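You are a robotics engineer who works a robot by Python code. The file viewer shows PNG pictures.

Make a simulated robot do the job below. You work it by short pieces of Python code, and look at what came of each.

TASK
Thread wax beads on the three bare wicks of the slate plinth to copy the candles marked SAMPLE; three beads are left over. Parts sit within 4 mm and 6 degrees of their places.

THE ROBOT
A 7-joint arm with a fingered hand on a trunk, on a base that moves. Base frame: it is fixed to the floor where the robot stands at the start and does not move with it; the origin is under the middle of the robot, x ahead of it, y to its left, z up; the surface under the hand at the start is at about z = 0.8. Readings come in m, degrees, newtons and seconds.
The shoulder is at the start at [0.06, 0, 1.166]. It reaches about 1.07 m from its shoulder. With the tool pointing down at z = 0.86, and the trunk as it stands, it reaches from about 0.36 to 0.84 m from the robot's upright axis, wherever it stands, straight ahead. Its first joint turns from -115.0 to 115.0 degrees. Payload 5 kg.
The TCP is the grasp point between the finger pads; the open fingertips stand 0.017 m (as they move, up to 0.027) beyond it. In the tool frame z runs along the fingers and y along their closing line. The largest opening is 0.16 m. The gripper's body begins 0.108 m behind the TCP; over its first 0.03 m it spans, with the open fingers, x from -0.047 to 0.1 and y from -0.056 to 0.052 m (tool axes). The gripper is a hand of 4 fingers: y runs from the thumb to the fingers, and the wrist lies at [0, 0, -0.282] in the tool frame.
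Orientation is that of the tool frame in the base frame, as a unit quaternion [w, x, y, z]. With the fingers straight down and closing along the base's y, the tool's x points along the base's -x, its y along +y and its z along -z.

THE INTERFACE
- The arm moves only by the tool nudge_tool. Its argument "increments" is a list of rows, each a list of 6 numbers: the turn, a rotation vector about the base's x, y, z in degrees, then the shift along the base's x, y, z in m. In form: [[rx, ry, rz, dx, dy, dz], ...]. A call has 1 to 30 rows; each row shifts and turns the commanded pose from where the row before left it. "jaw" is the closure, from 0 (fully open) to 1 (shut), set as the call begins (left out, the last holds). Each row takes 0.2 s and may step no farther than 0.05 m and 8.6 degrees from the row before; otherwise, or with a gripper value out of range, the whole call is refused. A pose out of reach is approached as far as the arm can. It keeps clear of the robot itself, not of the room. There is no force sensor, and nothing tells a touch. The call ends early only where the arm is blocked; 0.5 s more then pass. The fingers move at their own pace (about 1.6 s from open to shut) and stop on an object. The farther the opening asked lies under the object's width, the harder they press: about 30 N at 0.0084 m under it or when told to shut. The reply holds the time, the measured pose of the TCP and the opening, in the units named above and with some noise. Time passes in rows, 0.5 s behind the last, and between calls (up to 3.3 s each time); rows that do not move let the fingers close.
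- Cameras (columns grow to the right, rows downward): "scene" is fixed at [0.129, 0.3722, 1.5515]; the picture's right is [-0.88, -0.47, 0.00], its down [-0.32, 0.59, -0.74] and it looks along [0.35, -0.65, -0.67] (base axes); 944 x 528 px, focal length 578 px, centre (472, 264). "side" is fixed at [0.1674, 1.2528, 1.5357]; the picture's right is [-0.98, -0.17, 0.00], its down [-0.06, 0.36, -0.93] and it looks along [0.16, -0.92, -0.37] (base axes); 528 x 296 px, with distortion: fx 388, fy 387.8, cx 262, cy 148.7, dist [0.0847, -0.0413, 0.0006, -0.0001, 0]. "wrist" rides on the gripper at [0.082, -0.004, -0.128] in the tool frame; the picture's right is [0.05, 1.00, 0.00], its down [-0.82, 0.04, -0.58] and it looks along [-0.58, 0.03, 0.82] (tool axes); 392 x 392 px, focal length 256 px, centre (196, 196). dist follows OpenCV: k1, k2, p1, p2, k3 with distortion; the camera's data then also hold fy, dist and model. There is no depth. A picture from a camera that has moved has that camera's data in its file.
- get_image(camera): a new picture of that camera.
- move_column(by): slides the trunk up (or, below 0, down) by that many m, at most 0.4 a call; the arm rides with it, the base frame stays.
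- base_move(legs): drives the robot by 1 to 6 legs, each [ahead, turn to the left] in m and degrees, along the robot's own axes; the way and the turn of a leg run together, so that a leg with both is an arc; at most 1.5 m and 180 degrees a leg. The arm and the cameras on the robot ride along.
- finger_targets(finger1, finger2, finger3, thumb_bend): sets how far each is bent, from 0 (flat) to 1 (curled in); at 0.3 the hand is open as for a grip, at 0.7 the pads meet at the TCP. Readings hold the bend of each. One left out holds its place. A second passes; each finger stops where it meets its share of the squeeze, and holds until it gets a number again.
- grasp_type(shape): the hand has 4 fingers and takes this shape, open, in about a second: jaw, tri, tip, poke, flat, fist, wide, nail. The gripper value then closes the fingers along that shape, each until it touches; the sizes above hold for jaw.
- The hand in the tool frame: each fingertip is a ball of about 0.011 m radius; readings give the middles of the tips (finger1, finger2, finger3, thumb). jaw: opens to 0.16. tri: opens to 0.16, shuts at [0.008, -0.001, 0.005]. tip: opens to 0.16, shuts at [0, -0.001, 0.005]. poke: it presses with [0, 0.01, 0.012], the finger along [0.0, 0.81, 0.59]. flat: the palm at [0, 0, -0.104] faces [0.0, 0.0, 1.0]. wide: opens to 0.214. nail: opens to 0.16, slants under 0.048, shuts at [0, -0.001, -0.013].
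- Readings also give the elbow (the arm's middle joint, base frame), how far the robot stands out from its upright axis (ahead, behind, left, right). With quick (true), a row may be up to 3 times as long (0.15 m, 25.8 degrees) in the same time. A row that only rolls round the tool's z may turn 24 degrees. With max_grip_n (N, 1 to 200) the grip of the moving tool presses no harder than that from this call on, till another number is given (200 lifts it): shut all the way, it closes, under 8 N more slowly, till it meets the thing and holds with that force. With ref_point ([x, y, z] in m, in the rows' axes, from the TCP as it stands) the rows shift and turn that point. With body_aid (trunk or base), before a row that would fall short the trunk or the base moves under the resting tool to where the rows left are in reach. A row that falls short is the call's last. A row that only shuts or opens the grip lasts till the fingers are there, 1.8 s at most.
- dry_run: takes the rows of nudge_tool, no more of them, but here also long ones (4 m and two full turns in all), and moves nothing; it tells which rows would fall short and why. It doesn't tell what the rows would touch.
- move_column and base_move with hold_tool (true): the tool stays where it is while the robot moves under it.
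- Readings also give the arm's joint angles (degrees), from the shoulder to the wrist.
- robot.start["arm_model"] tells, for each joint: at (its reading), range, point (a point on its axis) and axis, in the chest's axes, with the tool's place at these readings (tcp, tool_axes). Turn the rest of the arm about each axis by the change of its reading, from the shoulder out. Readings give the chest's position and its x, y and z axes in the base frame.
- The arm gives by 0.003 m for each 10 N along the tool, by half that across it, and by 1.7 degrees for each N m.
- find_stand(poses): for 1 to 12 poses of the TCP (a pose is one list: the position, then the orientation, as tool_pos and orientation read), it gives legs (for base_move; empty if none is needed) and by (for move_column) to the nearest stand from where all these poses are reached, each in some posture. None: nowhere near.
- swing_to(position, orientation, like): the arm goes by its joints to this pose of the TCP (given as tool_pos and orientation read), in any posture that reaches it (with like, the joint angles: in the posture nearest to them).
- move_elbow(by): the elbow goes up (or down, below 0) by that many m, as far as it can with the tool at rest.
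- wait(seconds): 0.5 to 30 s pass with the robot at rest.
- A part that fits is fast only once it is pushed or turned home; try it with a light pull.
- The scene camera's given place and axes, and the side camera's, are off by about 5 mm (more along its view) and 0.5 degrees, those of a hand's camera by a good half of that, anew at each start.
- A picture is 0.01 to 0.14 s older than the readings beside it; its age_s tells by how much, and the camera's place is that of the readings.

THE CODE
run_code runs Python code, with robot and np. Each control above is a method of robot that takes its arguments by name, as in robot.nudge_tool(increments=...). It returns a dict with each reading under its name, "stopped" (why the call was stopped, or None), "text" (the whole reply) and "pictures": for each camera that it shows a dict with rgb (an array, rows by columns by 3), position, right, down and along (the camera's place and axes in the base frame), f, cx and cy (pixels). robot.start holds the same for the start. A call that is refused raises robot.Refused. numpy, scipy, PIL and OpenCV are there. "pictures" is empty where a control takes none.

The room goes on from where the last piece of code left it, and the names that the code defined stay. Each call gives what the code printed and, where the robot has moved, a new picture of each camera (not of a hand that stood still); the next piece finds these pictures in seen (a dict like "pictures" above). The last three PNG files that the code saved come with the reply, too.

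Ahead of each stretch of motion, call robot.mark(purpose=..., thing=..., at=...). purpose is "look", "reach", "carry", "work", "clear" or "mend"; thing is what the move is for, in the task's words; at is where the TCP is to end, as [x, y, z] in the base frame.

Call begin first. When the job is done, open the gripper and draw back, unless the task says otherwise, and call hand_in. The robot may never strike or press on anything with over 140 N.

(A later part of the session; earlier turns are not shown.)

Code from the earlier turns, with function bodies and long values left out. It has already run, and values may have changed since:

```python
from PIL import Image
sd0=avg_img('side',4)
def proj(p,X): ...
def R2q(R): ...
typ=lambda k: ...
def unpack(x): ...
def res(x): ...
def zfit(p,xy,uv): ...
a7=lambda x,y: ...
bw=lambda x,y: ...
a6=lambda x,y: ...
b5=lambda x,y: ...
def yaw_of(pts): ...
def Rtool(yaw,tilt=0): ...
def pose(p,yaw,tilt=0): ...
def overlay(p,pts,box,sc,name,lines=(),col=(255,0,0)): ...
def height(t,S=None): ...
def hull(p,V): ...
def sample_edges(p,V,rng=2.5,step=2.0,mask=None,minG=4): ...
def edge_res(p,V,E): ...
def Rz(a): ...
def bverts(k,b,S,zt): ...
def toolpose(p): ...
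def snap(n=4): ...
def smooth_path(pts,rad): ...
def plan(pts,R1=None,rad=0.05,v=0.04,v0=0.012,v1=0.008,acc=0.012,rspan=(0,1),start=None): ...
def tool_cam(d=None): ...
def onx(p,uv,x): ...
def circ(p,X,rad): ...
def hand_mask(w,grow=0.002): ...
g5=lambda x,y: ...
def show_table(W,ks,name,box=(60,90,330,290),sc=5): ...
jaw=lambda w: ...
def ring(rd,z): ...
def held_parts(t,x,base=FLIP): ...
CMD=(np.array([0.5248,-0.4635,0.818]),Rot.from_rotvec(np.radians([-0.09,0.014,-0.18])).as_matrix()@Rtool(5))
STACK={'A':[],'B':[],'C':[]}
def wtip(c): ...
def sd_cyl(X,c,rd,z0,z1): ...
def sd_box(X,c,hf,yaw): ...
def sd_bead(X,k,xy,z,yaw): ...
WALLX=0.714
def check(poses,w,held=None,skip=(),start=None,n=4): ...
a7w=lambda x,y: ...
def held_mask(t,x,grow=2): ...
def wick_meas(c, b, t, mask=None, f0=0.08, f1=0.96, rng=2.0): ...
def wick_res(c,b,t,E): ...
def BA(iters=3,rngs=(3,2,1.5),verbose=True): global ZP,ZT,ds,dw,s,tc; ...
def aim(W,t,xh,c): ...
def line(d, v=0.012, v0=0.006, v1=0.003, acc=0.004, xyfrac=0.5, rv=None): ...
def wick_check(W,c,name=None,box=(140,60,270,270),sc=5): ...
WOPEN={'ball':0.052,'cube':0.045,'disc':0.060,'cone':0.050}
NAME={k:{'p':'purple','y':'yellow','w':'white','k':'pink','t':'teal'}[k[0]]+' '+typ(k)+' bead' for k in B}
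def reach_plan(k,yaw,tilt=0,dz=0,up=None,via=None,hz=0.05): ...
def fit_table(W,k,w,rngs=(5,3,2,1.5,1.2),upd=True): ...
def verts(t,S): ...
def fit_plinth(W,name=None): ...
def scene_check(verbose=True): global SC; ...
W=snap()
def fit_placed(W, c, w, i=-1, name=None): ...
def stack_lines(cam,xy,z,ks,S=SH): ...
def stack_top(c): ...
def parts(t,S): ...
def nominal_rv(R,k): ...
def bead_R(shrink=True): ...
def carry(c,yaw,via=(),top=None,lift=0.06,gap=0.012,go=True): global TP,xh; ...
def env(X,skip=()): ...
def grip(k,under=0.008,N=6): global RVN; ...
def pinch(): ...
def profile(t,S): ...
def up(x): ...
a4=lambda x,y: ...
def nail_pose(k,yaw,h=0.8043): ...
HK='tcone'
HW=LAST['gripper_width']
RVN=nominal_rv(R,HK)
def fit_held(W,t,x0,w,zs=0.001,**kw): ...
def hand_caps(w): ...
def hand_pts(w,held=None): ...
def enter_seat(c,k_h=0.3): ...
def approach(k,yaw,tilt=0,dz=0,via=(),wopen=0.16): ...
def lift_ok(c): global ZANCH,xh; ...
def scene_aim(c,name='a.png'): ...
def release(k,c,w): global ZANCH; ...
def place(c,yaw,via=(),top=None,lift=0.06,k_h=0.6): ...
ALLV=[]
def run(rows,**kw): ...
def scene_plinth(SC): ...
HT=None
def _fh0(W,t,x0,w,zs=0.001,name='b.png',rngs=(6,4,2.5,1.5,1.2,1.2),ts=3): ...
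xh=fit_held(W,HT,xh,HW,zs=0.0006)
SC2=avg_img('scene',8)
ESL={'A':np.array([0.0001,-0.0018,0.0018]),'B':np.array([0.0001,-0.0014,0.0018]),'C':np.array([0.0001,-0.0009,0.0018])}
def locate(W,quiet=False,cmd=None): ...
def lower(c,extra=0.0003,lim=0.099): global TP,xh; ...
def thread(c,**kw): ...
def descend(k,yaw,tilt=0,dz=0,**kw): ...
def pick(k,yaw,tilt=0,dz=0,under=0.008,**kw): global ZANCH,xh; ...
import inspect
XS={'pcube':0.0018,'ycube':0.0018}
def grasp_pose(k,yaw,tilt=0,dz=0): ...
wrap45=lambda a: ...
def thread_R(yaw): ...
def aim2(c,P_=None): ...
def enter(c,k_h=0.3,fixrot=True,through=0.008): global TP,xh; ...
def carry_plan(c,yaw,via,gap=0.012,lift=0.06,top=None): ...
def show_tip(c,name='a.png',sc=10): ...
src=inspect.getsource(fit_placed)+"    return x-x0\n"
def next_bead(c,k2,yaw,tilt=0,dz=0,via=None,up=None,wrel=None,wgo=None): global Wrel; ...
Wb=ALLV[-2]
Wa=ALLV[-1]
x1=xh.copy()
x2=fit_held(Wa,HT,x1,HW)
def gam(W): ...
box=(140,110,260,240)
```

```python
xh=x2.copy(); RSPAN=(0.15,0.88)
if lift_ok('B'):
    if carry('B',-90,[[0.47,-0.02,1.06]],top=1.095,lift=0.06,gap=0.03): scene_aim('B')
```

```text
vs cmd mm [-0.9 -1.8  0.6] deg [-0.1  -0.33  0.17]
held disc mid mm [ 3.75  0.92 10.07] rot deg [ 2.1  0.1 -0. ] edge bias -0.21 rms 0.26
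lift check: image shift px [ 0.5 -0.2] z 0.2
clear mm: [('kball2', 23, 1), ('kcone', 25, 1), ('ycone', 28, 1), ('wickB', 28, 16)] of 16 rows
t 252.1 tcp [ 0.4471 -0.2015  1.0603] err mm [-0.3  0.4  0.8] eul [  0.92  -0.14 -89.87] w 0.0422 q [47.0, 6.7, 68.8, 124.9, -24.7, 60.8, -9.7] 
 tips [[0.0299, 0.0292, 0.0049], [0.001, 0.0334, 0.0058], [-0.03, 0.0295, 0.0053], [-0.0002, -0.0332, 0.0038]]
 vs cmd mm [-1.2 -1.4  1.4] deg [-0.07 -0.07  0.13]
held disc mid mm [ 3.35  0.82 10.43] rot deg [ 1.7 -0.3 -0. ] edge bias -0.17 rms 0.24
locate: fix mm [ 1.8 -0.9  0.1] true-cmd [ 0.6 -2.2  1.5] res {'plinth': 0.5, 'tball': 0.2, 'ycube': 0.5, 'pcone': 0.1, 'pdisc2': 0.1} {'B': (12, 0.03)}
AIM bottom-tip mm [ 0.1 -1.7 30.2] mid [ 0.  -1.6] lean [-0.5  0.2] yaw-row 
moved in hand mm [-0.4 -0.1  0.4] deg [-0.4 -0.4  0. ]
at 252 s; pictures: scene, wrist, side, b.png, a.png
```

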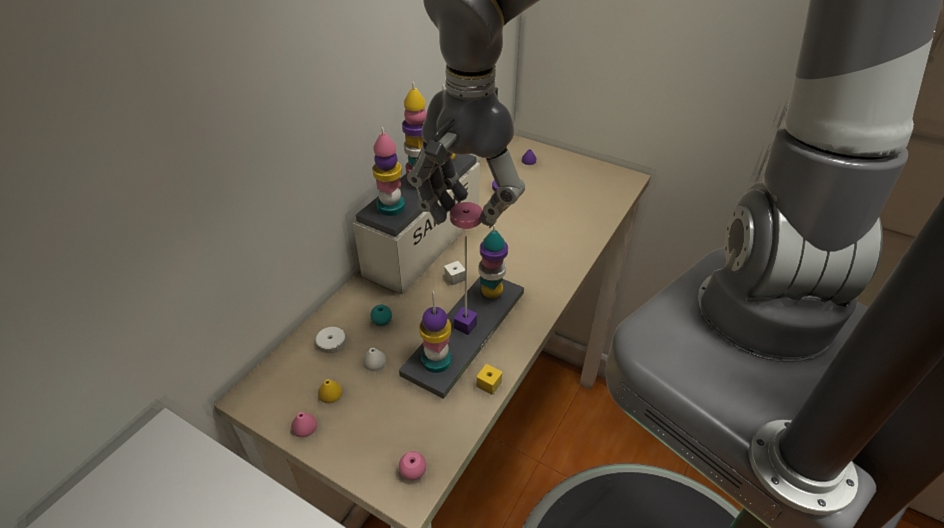

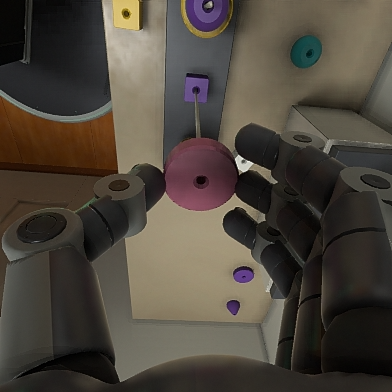

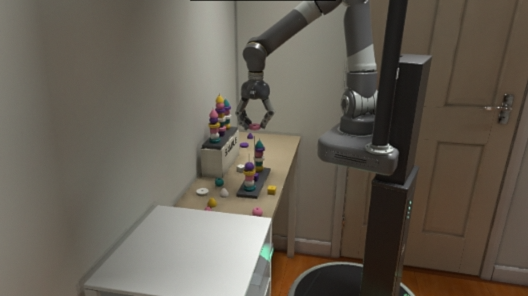

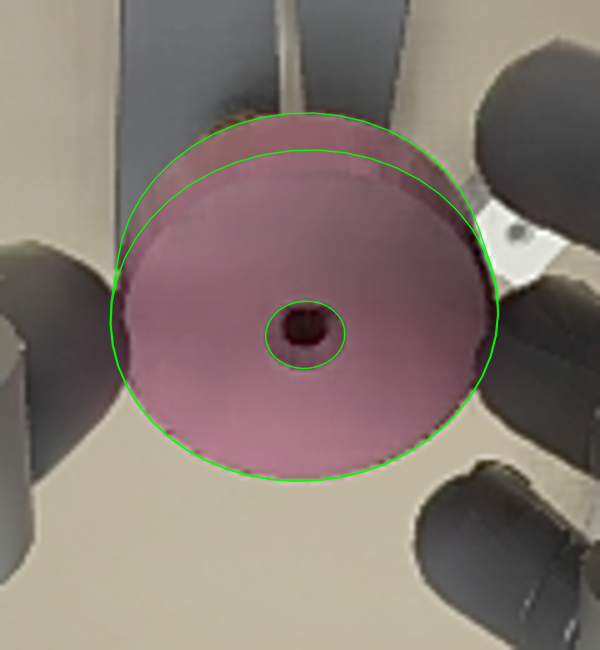

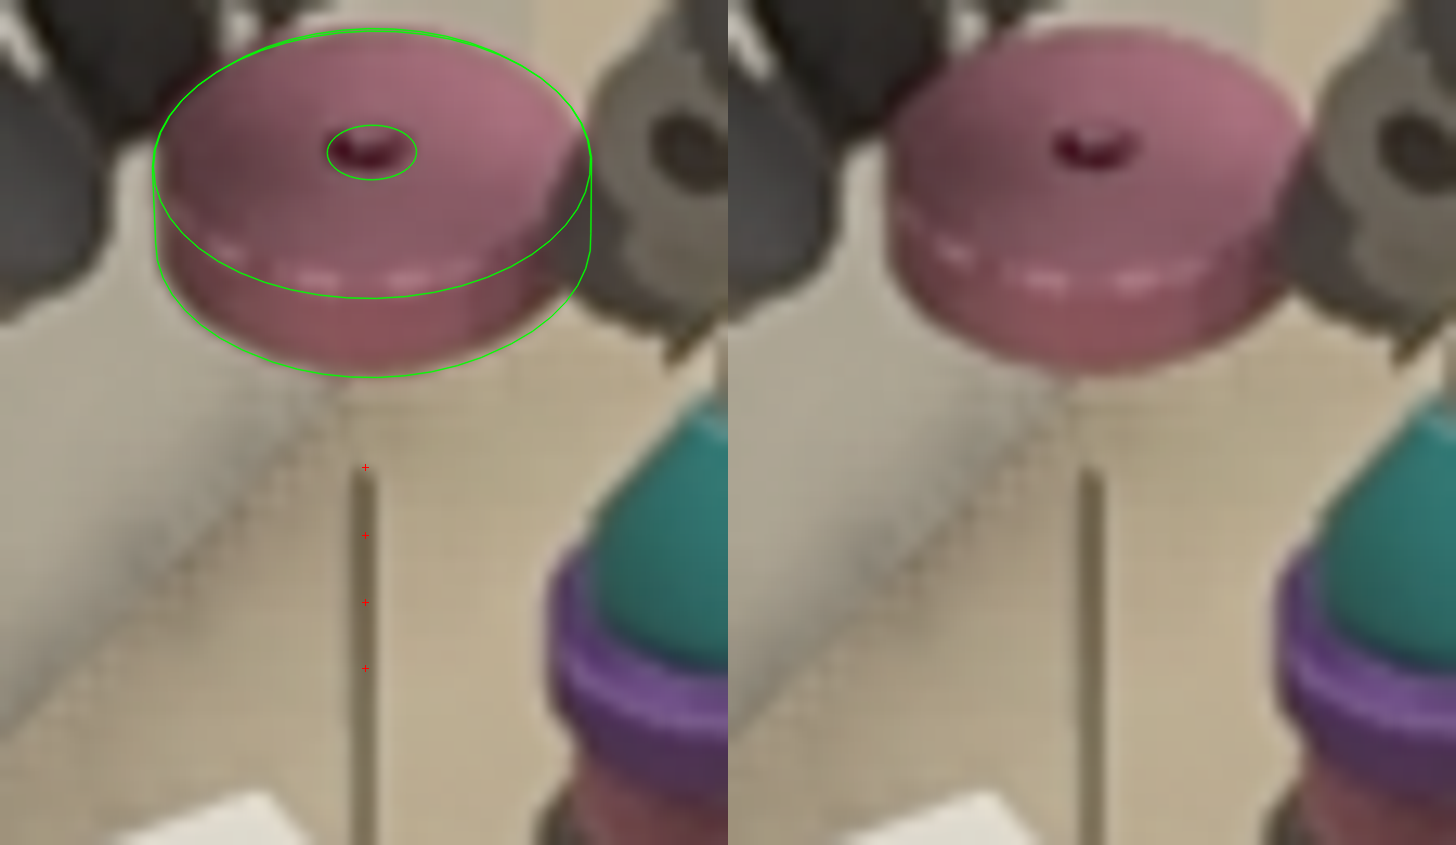

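```python
ESL['B']=np.array([0.0008,-0.0023,0.0014])
print(thread('B',k_h=0.3))
```

```text
AIM bottom-tip mm [ 0.1 -1.7 30.2] mid [ 0.  -1.6] lean [-0.5  0.2] yaw-row 
corr mm [-0.1  1.7] rot [ 0.  0. -0.]
 vs cmd mm [-0.  -2.5 -1.1] deg [-0.15 -0.01  0.2 ]
held disc mid mm [ 3.28  0.8  10.46] rot deg [ 1.9 -0.6 -0. ] edge bias -0.15 rms 0.24
locate: fix mm [0.6 0.  1.3] true-cmd [ 0.6 -2.5  0.2] res {'plinth': 0.4, 'tball': 0.3, 'ycube': 0.4, 'pcone': 0.1, 'pdisc2': 0.1} {'B': (10, 0.01)}
AIM bottom-tip mm [ -0.1  -0.3 -22.6] mid [-0.2 -0.3] lean [-0.1  0.4] yaw-row 
moved in hand px [-0.   0.1] deg [ 0.2 -0.3  0. ]
AIM bottom-tip mm [ -0.1  -0.3 -22.6] mid [-0.2 -0.3] lean [-0.1  0.4] yaw-row 
down mm -93.5 left to slide 53.6
 vs cmd mm [-0.8 -1.4  0.8] deg [-0.13 -0.06  0.07]
held disc mid mm [ 3.33  0.78 10.43] rot deg [ 2.  -0.3 -0. ] edge bias -0.12 rms 0.29
locate: fix mm [ 1.5 -1.   0.7] true-cmd [ 0.7 -2.4  1.5] res {'plinth': 0.3, 'tball': 0.5, 'ycube': 0.5, 'pdisc2': 0.1} {'B': (27, 0.01)}
AIM bottom-tip mm [ 1.000e-01 -1.000e-01 -1.147e+02] mid [ 0.1 -0. ] lean [-0.2  0.3] yaw-row 
gap to stack mm 55.3 moved in hand px [-0. -0.] deg [ 0.   0.3 -0. ]
True
at 257 s; pictures: scene, wrist, side, a.png, b.png
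```

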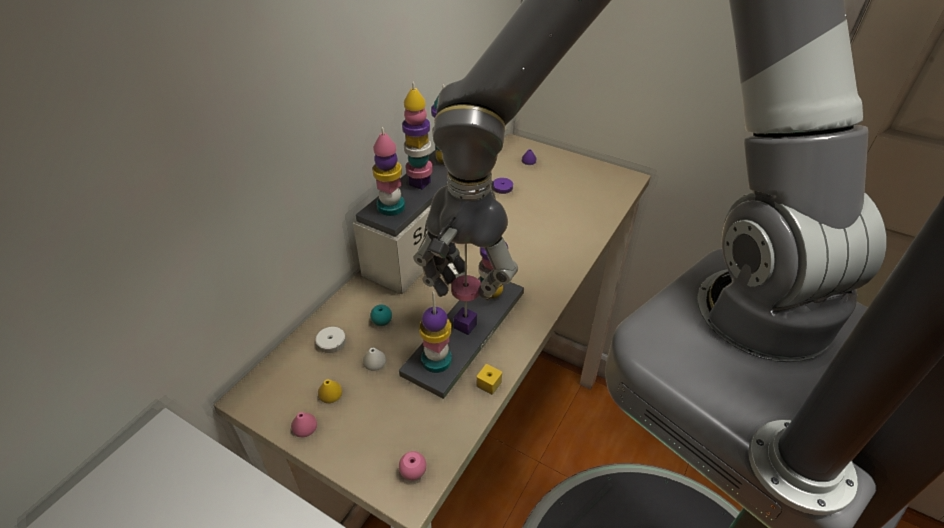

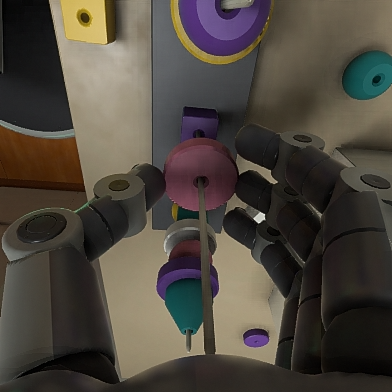

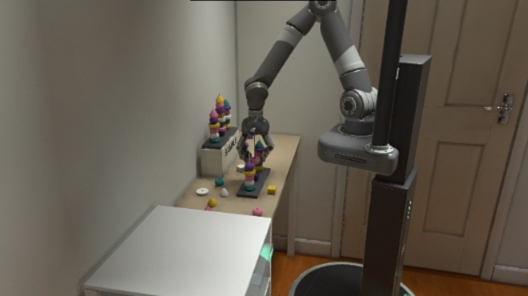

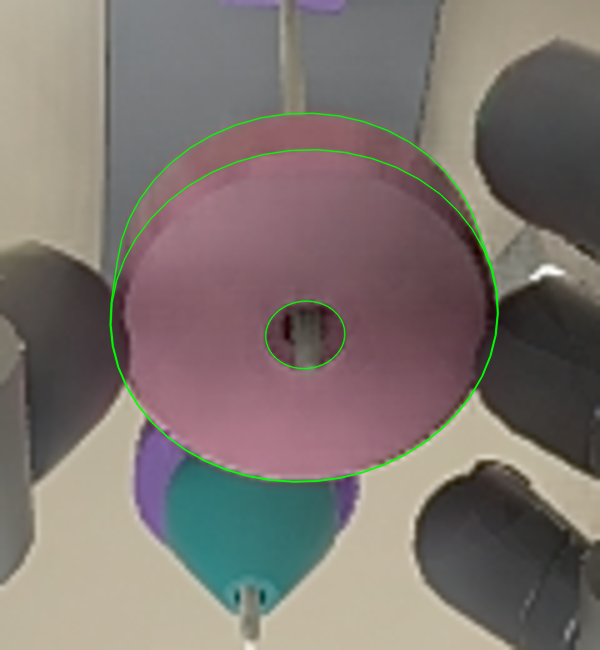

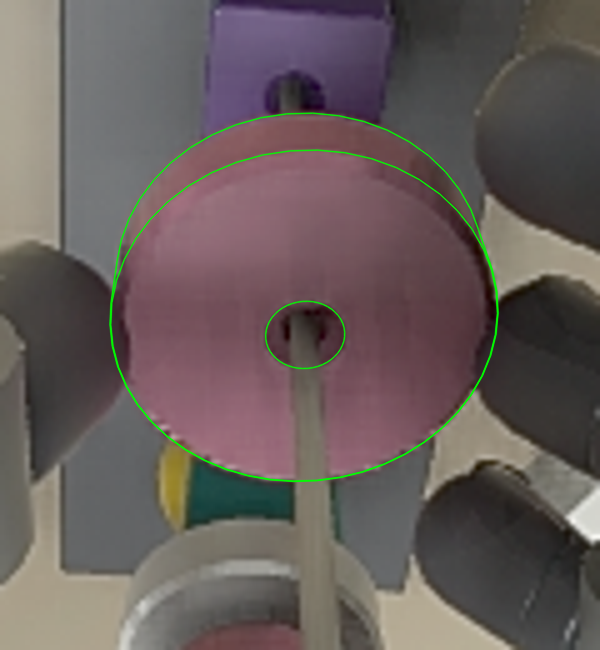

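```python
print(next_bead('B','tball',-90,via=[[0.575,-0.145,1.055]],up=1.075,wrel=0.054))
show_table(W,['tball'],'b.png',box=(90,80,310,250),sc=4)
```

```text
clear mm: [('wickB', 7, 1), ('box', 26, 15), ('tball', 32, 15), ('A:ydisc', 34, 1)] of 15 rows
clear mm: [('wdisc2', 18, 1), ('box', 23, 1), ('A:ydisc', 36, 1), ('A:pball', 41, 1)] of 1 rows
 vs cmd mm [-0.8 -1.5  1.3] deg [-0.17 -0.13  0.1 ]
placed kdisc off mm,deg [-0.4  0.7  0.2  0. ] rms 0.57
t 261.2 tcp [ 0.5906 -0.1491  0.8692] err mm [ 2.  -0.3 -2.2] eul [  0.18  -0.13 -89.79] w 0.0537 q [8.2, 47.9, 43.2, 104.3, -59.1, 54.0, 23.9] 
 tips [[0.0296, 0.0371, 0.0058], [-0.0001, 0.0369, 0.0064], [-0.0298, 0.0367, 0.0066], [-0.0003, -0.0397, 0.0037]]
 vs cmd mm [ 1.2 -1.8 -0.9] deg [-0.13 -0.18  0.21]
tball shift [-0.3  0.9 -0. ] -> [ 0.5894 -0.1471 -0.    ] rms 0.47
True
at 261 s; pictures: scene, wrist, side, a.png, b.png
```

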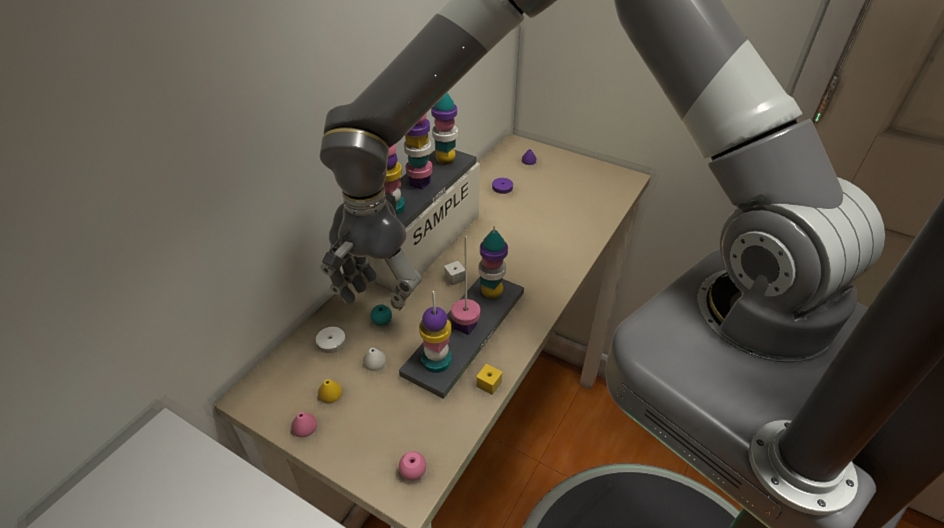

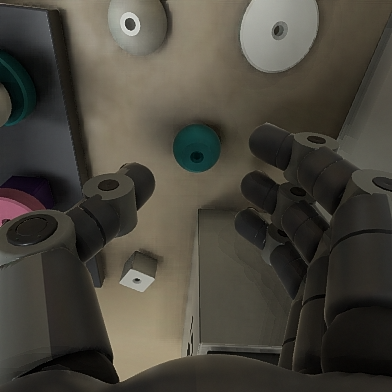

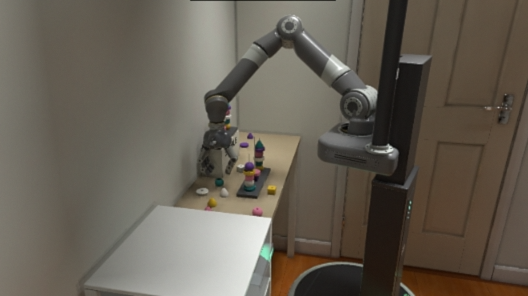

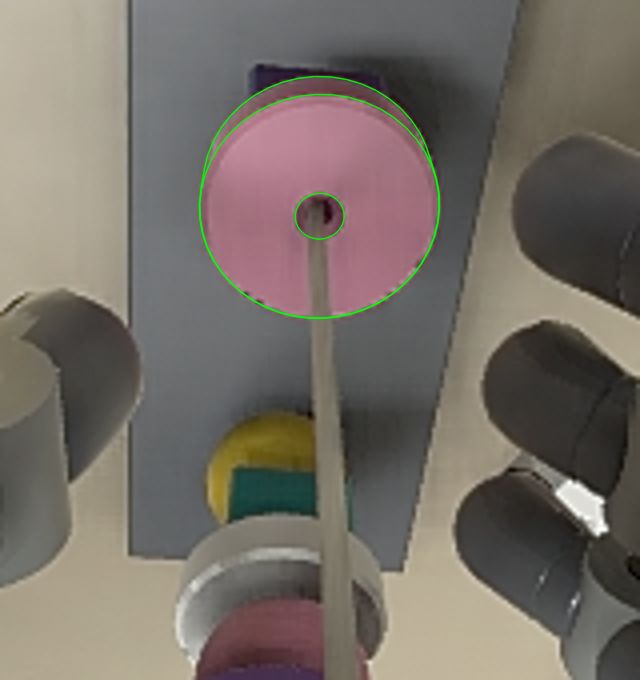

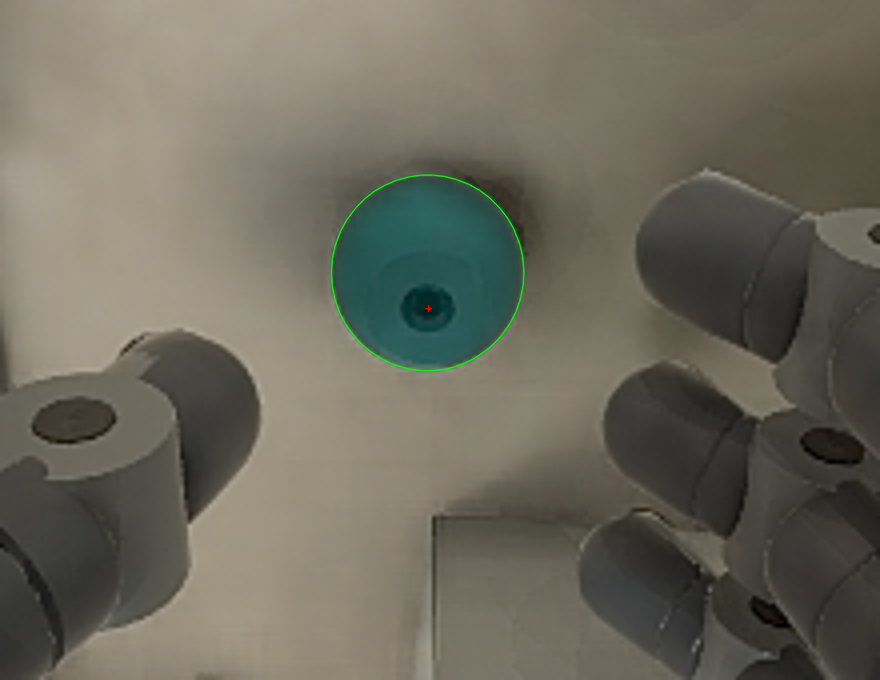

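```python
print(pick('tball',-90))
```

```text
t 262.7 tcp [ 0.5891 -0.1465  0.8203] err mm [-0.6  1.   1.4] eul [ 1.000e-01 -7.000e-02 -9.036e+01] w 0.0537 q [5.3, 52.3, 39.2, 103.9, -61.3, 48.9, 28.7] 
 tips [[0.0296, 0.0371, 0.0058], [-0.0001, 0.0369, 0.0064], [-0.0298, 0.0367, 0.0066], [-0.0003, -0.0397, 0.0037]]
 vs cmd mm [ 0.6 -0.8  0.5] deg [-0.07 -0.1  -0.15]
tball shift [0.1 1.  0. ] -> [ 0.5895 -0.1461 -0.    ] rms 0.73
grip point in tool mm [0.4 0.4 5. ]
t 264.0 tcp [ 0.5891 -0.1463  0.8202] err mm [-0.   0.2 -0.1] eul [ 1.400e-01 -8.000e-02 -9.036e+01] w 0.0325 q [5.3, 52.3, 39.1, 103.9, -61.3, 48.8, 28.8] 
 tips [[0.0301, 0.0245, 0.0058], [0.0004, 0.0288, 0.0063], [-0.0295, 0.0252, 0.0067], [-0.0003, -0.0285, 0.0037]]
 vs cmd mm [ 0.6 -0.6  0.4] deg [-0.08 -0.14 -0.15]
held ball mid mm [-0.46  1.06  5.68] rot deg [ 1.6  1.7 -0. ] edge bias 0.27 rms 0.25
before closing mm [0.2 0.5 5.3] [ 0.1  0.1 -0. ]
pinch 34.3
True
at 264 s; pictures: scene, wrist, side, b.png
```

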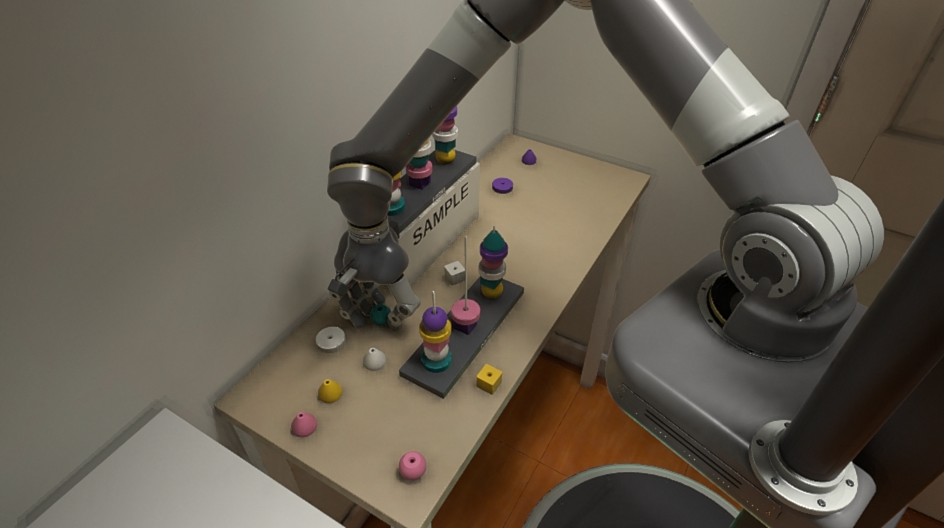

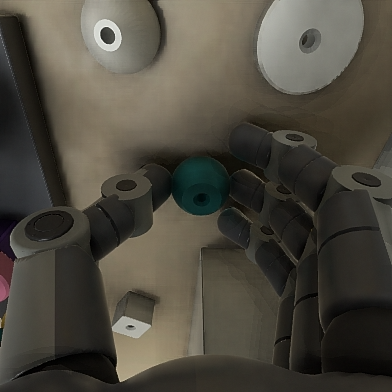

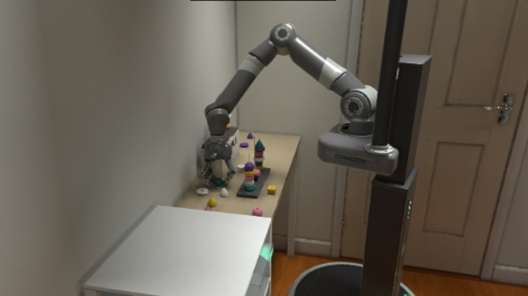

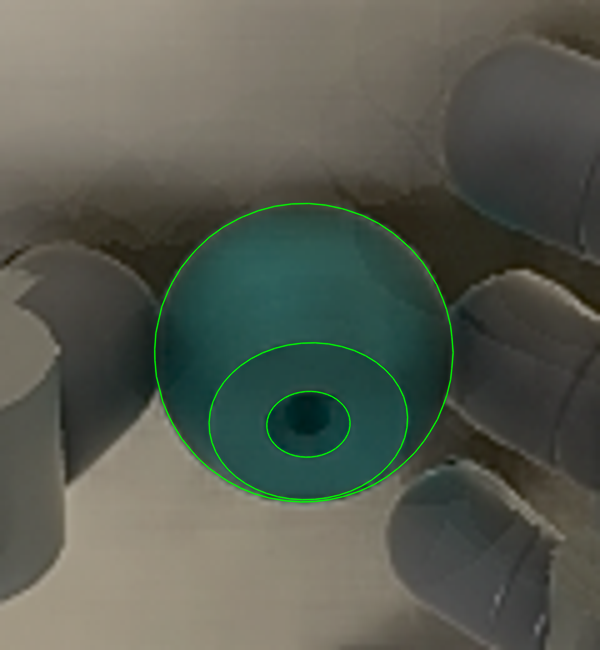

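```python
def carry_plan(c,yaw,via,gap=0.012,lift=0.06,top=None):
    R=thread_R(yaw); hov=wtip(c)+[0,0,gap+height(HT)/2]-R@xh[:3]-ESL[c]; p0=CMD[0]
    top=top or hov[2]+0.04
    pts=[p0+[0,0,lift]]+[np.array(v) for v in via]+[np.r_[hov[:2],top],hov]
    rows,poses=plan(pts,R,rad=[0.05]+[0.08]*len(via)+[0.035],v=0.04,v0=0.006,v1=0.004,acc=0.008,start=CMD,rspan=RSPAN)
    return hov,rows,poses
print(place('B',-90,via=[[0.565,-0.148,1.06]],top=1.088,k_h=0.3))
```

```text
clear mm: [('wickB', 7, 15), ('wdisc2', 18, 1), ('box', 25, 1), ('A:ydisc', 39, 3)] of 15 rows
t 267.9 tcp [ 0.4473 -0.1955  1.0456] err mm [-1.2 -0.3  1.2] eul [  0.87  -0.74 -90.28] w 0.0308 q [44.7, 9.7, 69.0, 126.0, -28.6, 59.0, -3.4] 
 tips [[0.0296, 0.024, 0.0058], [0.0003, 0.0279, 0.0061], [-0.0308, 0.0237, 0.0058], [-0.0003, -0.0282, 0.004]]
 vs cmd mm [-0.6 -0.9  1.6] deg [ 0.06 -0.08 -0.28]
held ball mid mm [-0.66  0.48  5.81] rot deg [ 1.3  1.3 -0. ] edge bias 0.12 rms 0.32
locate: fix mm [ 0.4 -1.  -0.6] true-cmd [-0.2 -2.   1. ] res {'plinth': 0.4, 'ycube': 0.4, 'pcone': 0.1, 'pdisc2': 0.1} {'B': (15, 0.02)}
AIM bottom-tip mm [-1.5  0.1 11.5] mid [-1.6  0.1] lean [-0.4  0.3] yaw-row 
moved in hand mm [-0.2 -0.6  0.1] deg [-0.2 -0.4  0. ]
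AIM bottom-tip mm [-1.5  0.1 11.5] mid [-1.6  0.1] lean [-0.4  0.3] yaw-row 
AIM bottom-tip mm [-1.5  0.1 11.5] mid [-1.6  0.1] lean [-0.4  0.3] yaw-row 
corr mm [ 1.2 -0. ] rot [ 0.  0. -0.]
 vs cmd mm [-0.4 -0.2  0.7] deg [ 0.07 -0.03 -0.33]
held ball mid mm [-1.09  0.47  5.92] rot deg [ 0.6 -0.1 -0. ] edge bias 0.03 rms 0.36
locate: fix mm [ 0.8 -2.1  0. ] true-cmd [ 0.4 -2.2  0.8] res {'plinth': 0.4, 'ycube': 0.5, 'pcone': 0.1, 'pdisc2': 0.1} {'B': (13, 0.1)}
AIM bottom-tip mm [  0.4  -0.8 -37.5] mid [ 0.2 -0.6] lean [-0.7  0.7] yaw-row 
moved in hand px [-0.1  0.5] deg [-0.7 -1.4  0. ]
AIM bottom-tip mm [  0.4  -0.8 -37.5] mid [ 0.2 -0.6] lean [-0.7  0.7] yaw-row 
down mm -81.9 left to slide 37.1
 vs cmd mm [-0.  -3.1 -0.3] deg [ 0.   -0.01 -0.32]
held ball mid mm [-0.47  0.61  5.82] rot deg [ 1.5  0.7 -0. ] edge bias 0.01 rms 0.27
locate: fix mm [ 0.7 -0.7  0.6] true-cmd [ 0.7 -3.7  0.3] res {'plinth': 0.2, 'ycube': 0.6, 'pdisc2': 0.1} {'B': (30, 0.03)}
AIM bottom-tip mm [   0.6   -1.3 -119.9] mid [ 0.5 -1.1] lean [-0.4  0.6] yaw-row 
gap to stack mm 37.0 moved in hand px [ 0.3 -0.7] deg [ 0.8  0.8 -0. ]
True
at 273 s; pictures: scene, wrist, side, a.png, b.png
```

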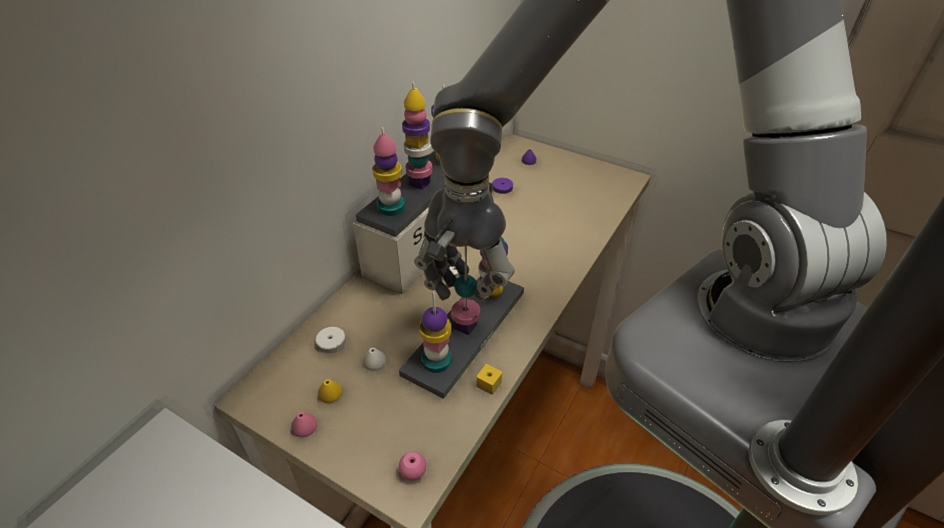

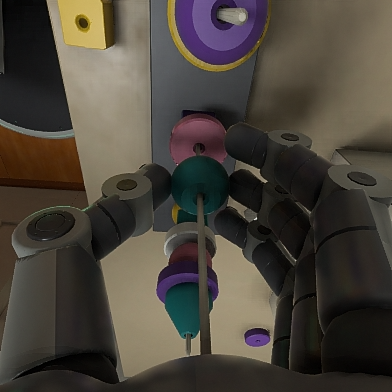

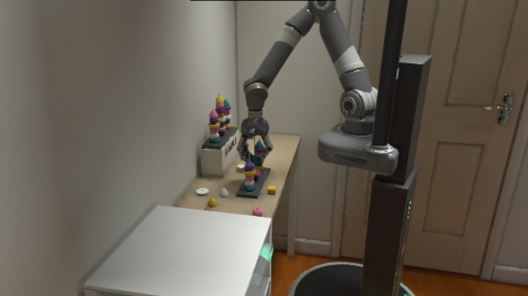

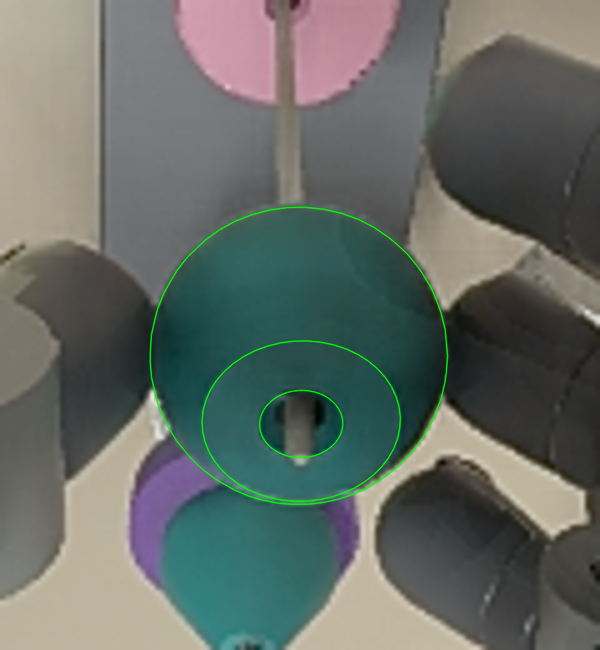

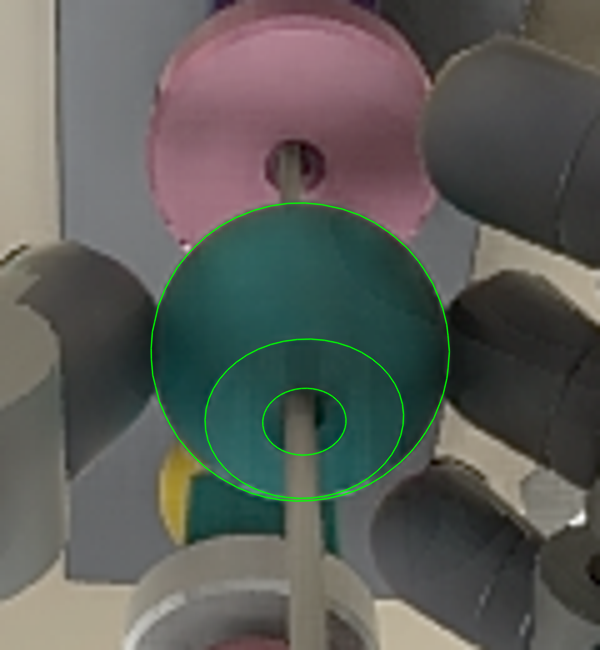

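```python
print(WALLX, robot.start['tool_pos'], robot.start['orientation'])
ims=[]
for nm in['sc0','sc1','SC2','scn']:
    ims.append(np.array(Image.fromarray(globals()[nm]['rgb']).resize((630,352))))
Image.fromarray(np.vstack([np.hstack(ims[:2]),np.hstack(ims[2:])])).save('a.png')
ims=[globals()[nm]['rgb'] for nm in['sd0','SD','SD2']]
Image.fromarray(np.hstack(ims)).save('b.png')
```

```text
0.714 [0.4226, -0.4308, 1.134] [0.0, 0.0, 1.0, -0.001]
at 273 s; pictures: a.png, b.png
```

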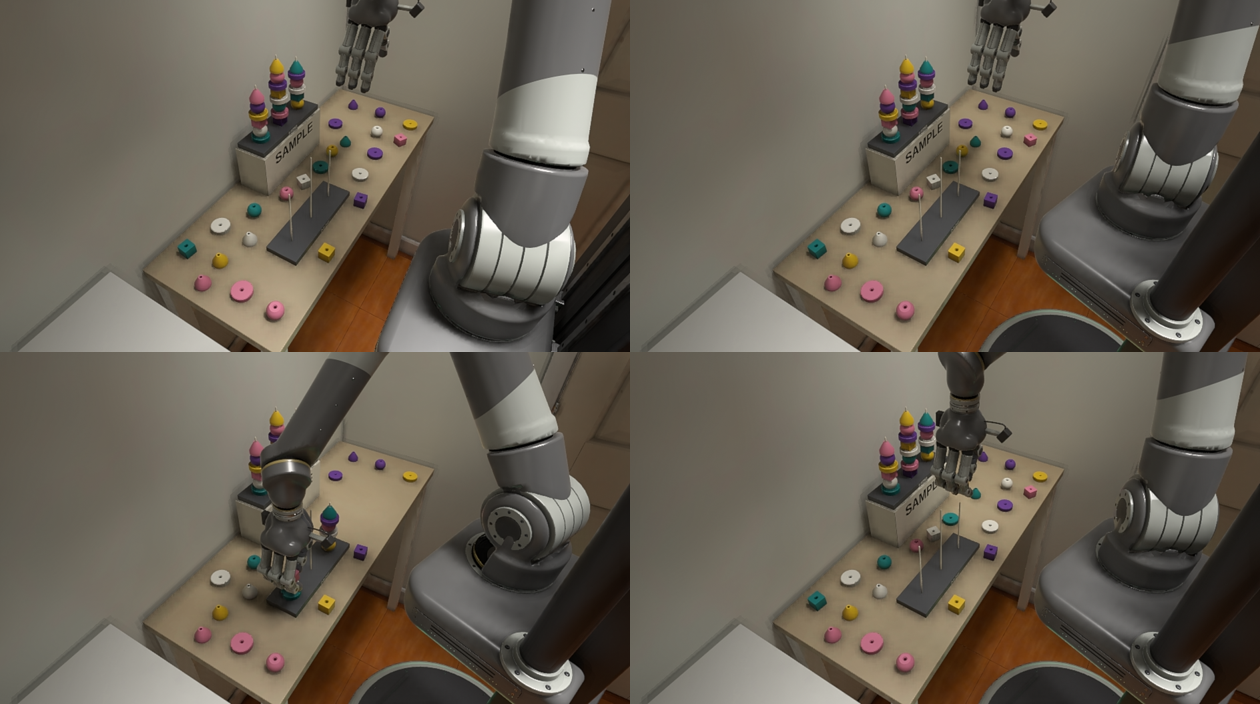

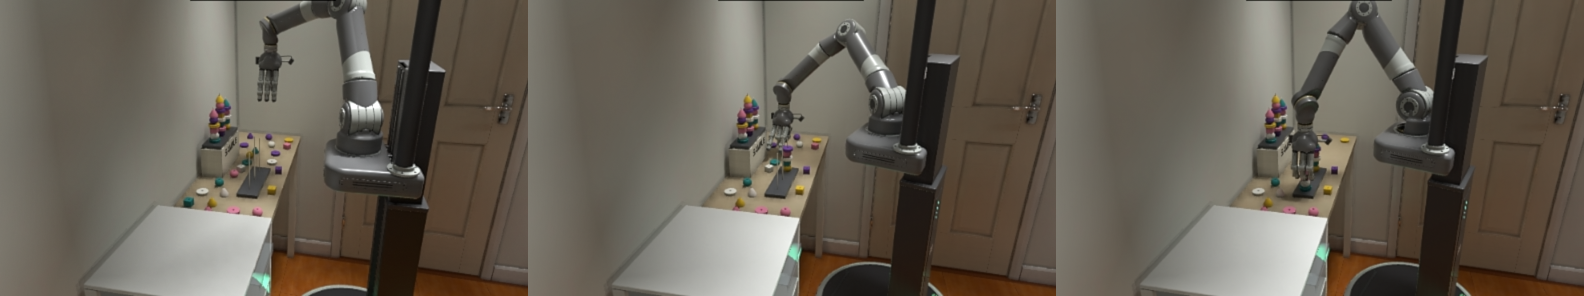

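```python
p0=np.array(robot.start['tool_pos']); R0=Rtool(0)
cam=sd0; pts=[proj(cam,p0+R0@np.array([x,0,-0.14])) for x in(-0.08,-0.07,-0.06,-0.05,0,0.05,0.1)]+[proj(cam,p0+R0@np.array([x,0.091,0.006])) for x in(-.03,0,.03)]
a=overlay(gam(sd0),pts,(240,30,305,110),10,None)
print(np.round(pts,1))
SCx=SC2; 
b=overlay(gam(SC2),[],(370,200,500,360),5,None)
Image.fromarray(np.hstack([a,b])).save('a.png')
```

```text
[[252.9  60.3]
 [255.1  60.4]
 [257.4  60.4]
 [259.7  60.5]
 [271.   60.8]
 [282.5  61.1]
 [294.1  61.4]
 [260.5  98.6]
 [267.5  98.9]
 [274.5  99.2]]
at 273 s; pictures: a.png
```

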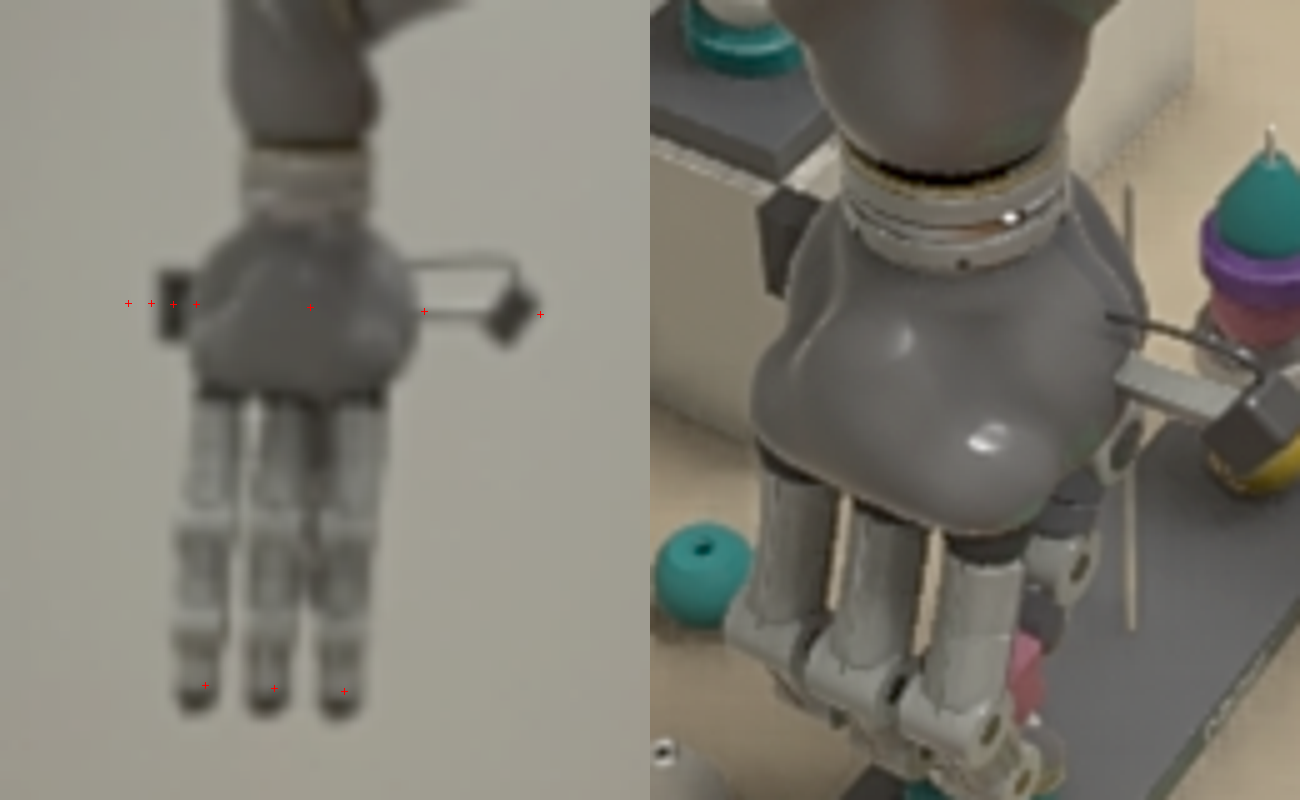

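```python
_hp1=hand_pts
def hand_pts(w,held=None):
    return np.vstack([_hp1(w,held),[[-0.055,y,z,0.008] for y in(-.012,0,.012) for z in(-.13,-.14,-.15)]])
XS['wdisc2']=0.001
STACK['B'].append('tball')
for via in([[0.60,-0.085,1.03]],[[0.585,-0.09,1.05]],[[0.57,-0.09,1.05],[0.625,-0.068,0.93]]):
    g,Rg,rows,poses=reach_plan('wdisc2',-2,via=via,up=1.075); check(poses,0.06,skip=['B:tball'])
check([(g,Rg)],0.06,start=poses[-1],skip=['wdisc2'])
STACK['B'].pop()
```

```text
clear mm: [('wickB', 6, 1), ('wall', 13, 24), ('A:ydisc', 32, 1), ('A:pball', 35, 1)] of 24 rows
clear mm: [('wickB', 6, 1), ('wall', 13, 24), ('A:ydisc', 32, 1), ('A:pball', 35, 1)] of 24 rows
clear mm: [('wickB', 6, 1), ('wall', 13, 24), ('A:ydisc', 32, 1), ('A:pball', 35, 1)] of 24 rows
clear mm: [('wall', 12, 1), ('ycone', 18, 1), ('wcone', 45, 1), ('box', 68, 1)] of 1 rows
at 273 s; pictures: none, as the robot has not moved
```

```python
print(next_bead('B','wdisc2',-2,via=[[0.595,-0.088,1.04]],up=1.075,wrel=0.047))
show_table(W,['wdisc2'],'b.png',box=(90,80,310,250),sc=4)
```

```text
clear mm: [('wickB', 6, 1), ('wall', 13, 24), ('A:ydisc', 32, 1), ('A:pball', 35, 1)] of 24 rows
clear mm: [('wall', 12, 1), ('ycone', 18, 1), ('wcone', 45, 1), ('box', 68, 1)] of 1 rows
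 vs cmd mm [ 0.1 -3.3 -0.3] deg [-0.01 -0.02 -0.32]
placed tball off mm,deg [-0.5 -0.2  0.3 -0. ] rms 0.64
t 278.9 tcp [ 0.6357 -0.0698  0.8681] err mm [ 0.5 -0.8  1.7] eul [ 0.21  0.12 -2.08] w 0.0599 q [3.4, 59.1, 52.7, 92.3, -72.3, 67.0, -59.0] 
 tips [[0.0299, 0.0405, 0.0053], [-0.0001, 0.0403, 0.0059], [-0.0299, 0.0399, 0.006], [0.0003, -0.0428, 0.0042]]
 vs cmd mm [ 0.6 -4.1  1.3] deg [ 0.22  0.11 -0.08]
wdisc2 shift [-0.1 -2.2 -0. ] -> [ 0.6362 -0.0691  0.    ] rms 0.7
True
at 279 s; pictures: scene, wrist, side, a.png, b.png
```

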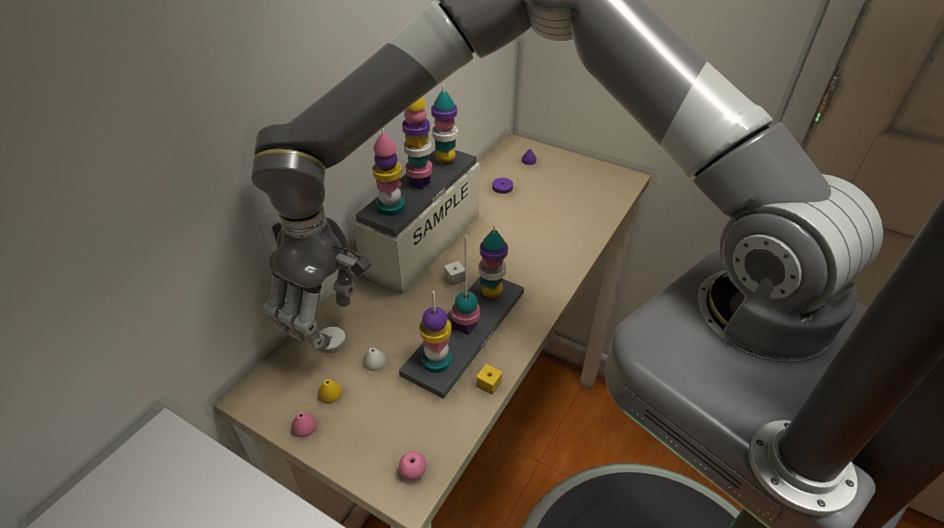

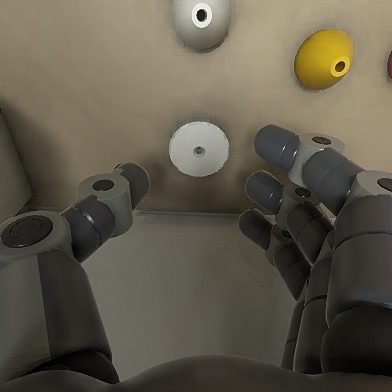

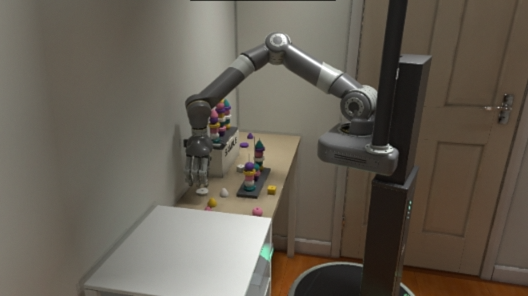

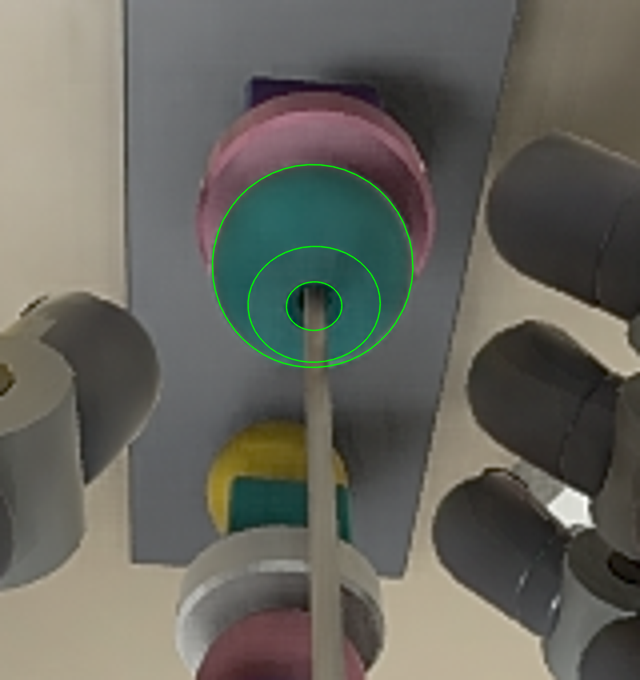

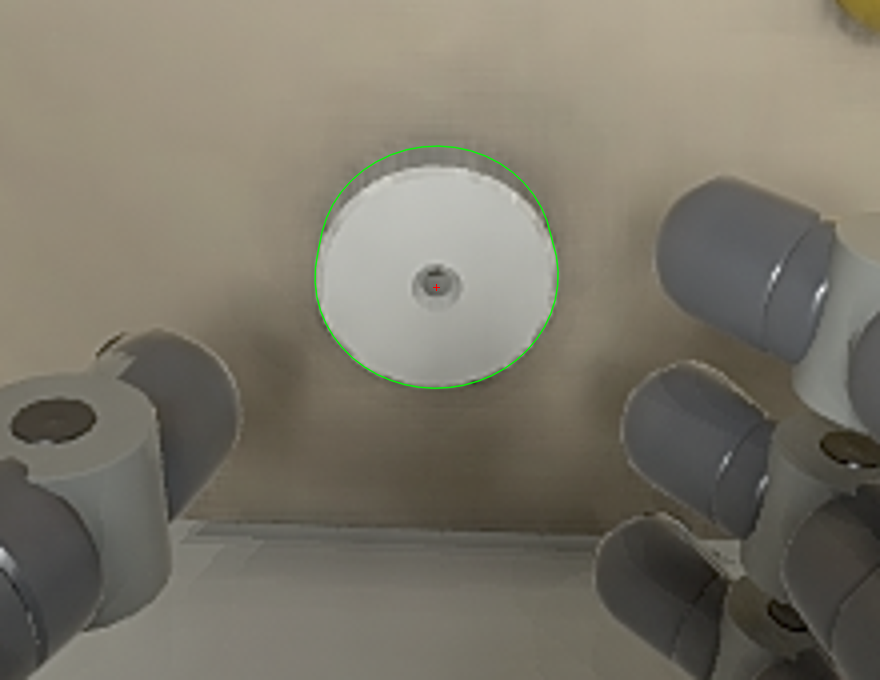

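```python
print(pick('wdisc2',-2,under=0.007))
```

```text
t 280.3 tcp [ 0.6353 -0.0672  0.818 ] err mm [-0.2  2.2  0.9] eul [ 0.31 -0.06 -1.96] w 0.0601 q [1.5, 63.3, 49.4, 91.7, -74.1, 62.3, -55.7] 
 tips [[0.0299, 0.0405, 0.0053], [-0.0001, 0.0403, 0.0059], [-0.0299, 0.0399, 0.006], [0.0003, -0.0428, 0.0042]]
 vs cmd mm [ 0.4 -1.9  2.2] deg [ 0.31 -0.07 -0.04]
wdisc2 shift [ 0.9  1.9 -0. ] -> [ 0.6371 -0.0672  0.    ] rms 0.61
grip point in tool mm [-1.7  0.1  6. ]
t 281.0 tcp [ 0.6342 -0.0686  0.8161] err mm [-1.2 -1.4 -1.9] eul [ 0.21 -0.07 -2.07] w 0.0456 q [1.4, 63.2, 49.3, 91.7, -74.2, 62.4, -55.6] 
 tips [[0.03, 0.0323, 0.0063], [0.0, 0.0334, 0.0062], [-0.0301, 0.0322, 0.006], [0.0, -0.0365, 0.0037]]
 vs cmd mm [-0.8 -3.3  0.3] deg [ 0.2  -0.08 -0.15]
held disc mid mm [-2.81  0.83 10.71] rot deg [-3.4  2.6 -0. ] edge bias -0.12 rms 0.35
before closing mm [-2.9  0.5  9.2] [ 0.2  0.1 -0. ]
pinch 46.9
True
at 281 s; pictures: scene, wrist, side, b.png
```

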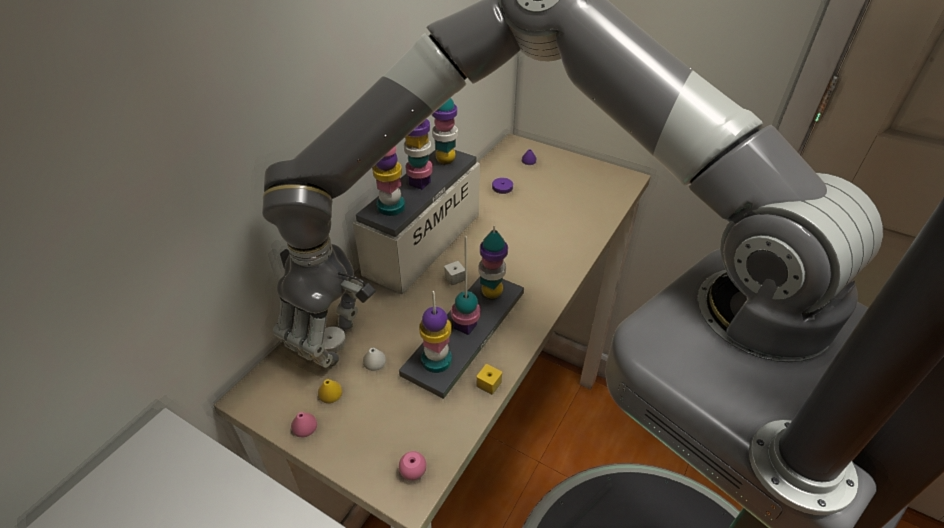

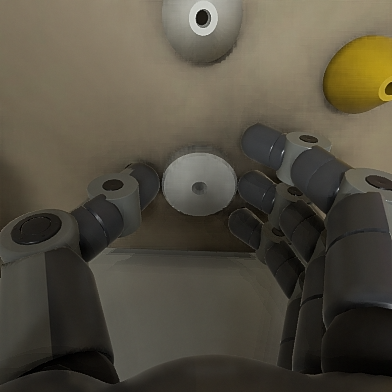

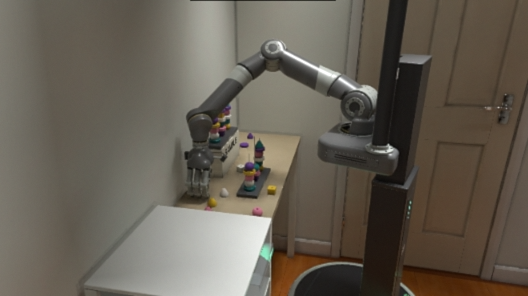

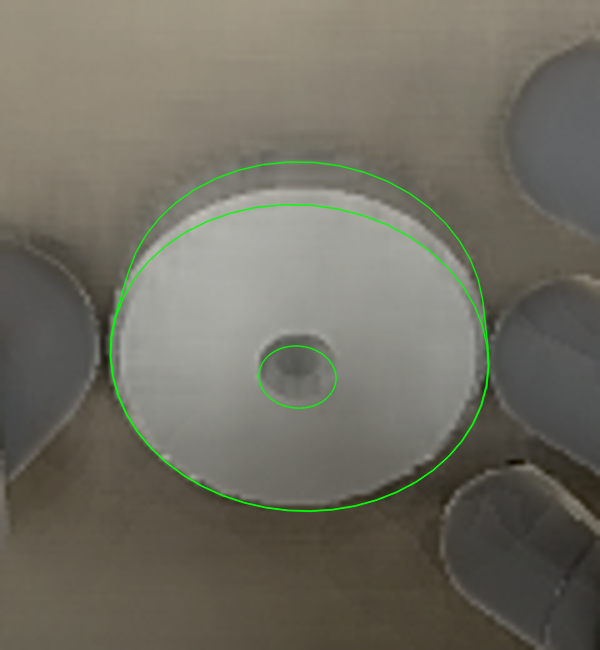

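```python
r=robot.get_image(camera='wrist'); print(r['text'][:1500])
Wn=r['pictures']['wrist']; overlay(gam(Wn),[],(120,110,280,250),6,'a.png')
```

```text
taken
at 281 s; pictures: a.png
```

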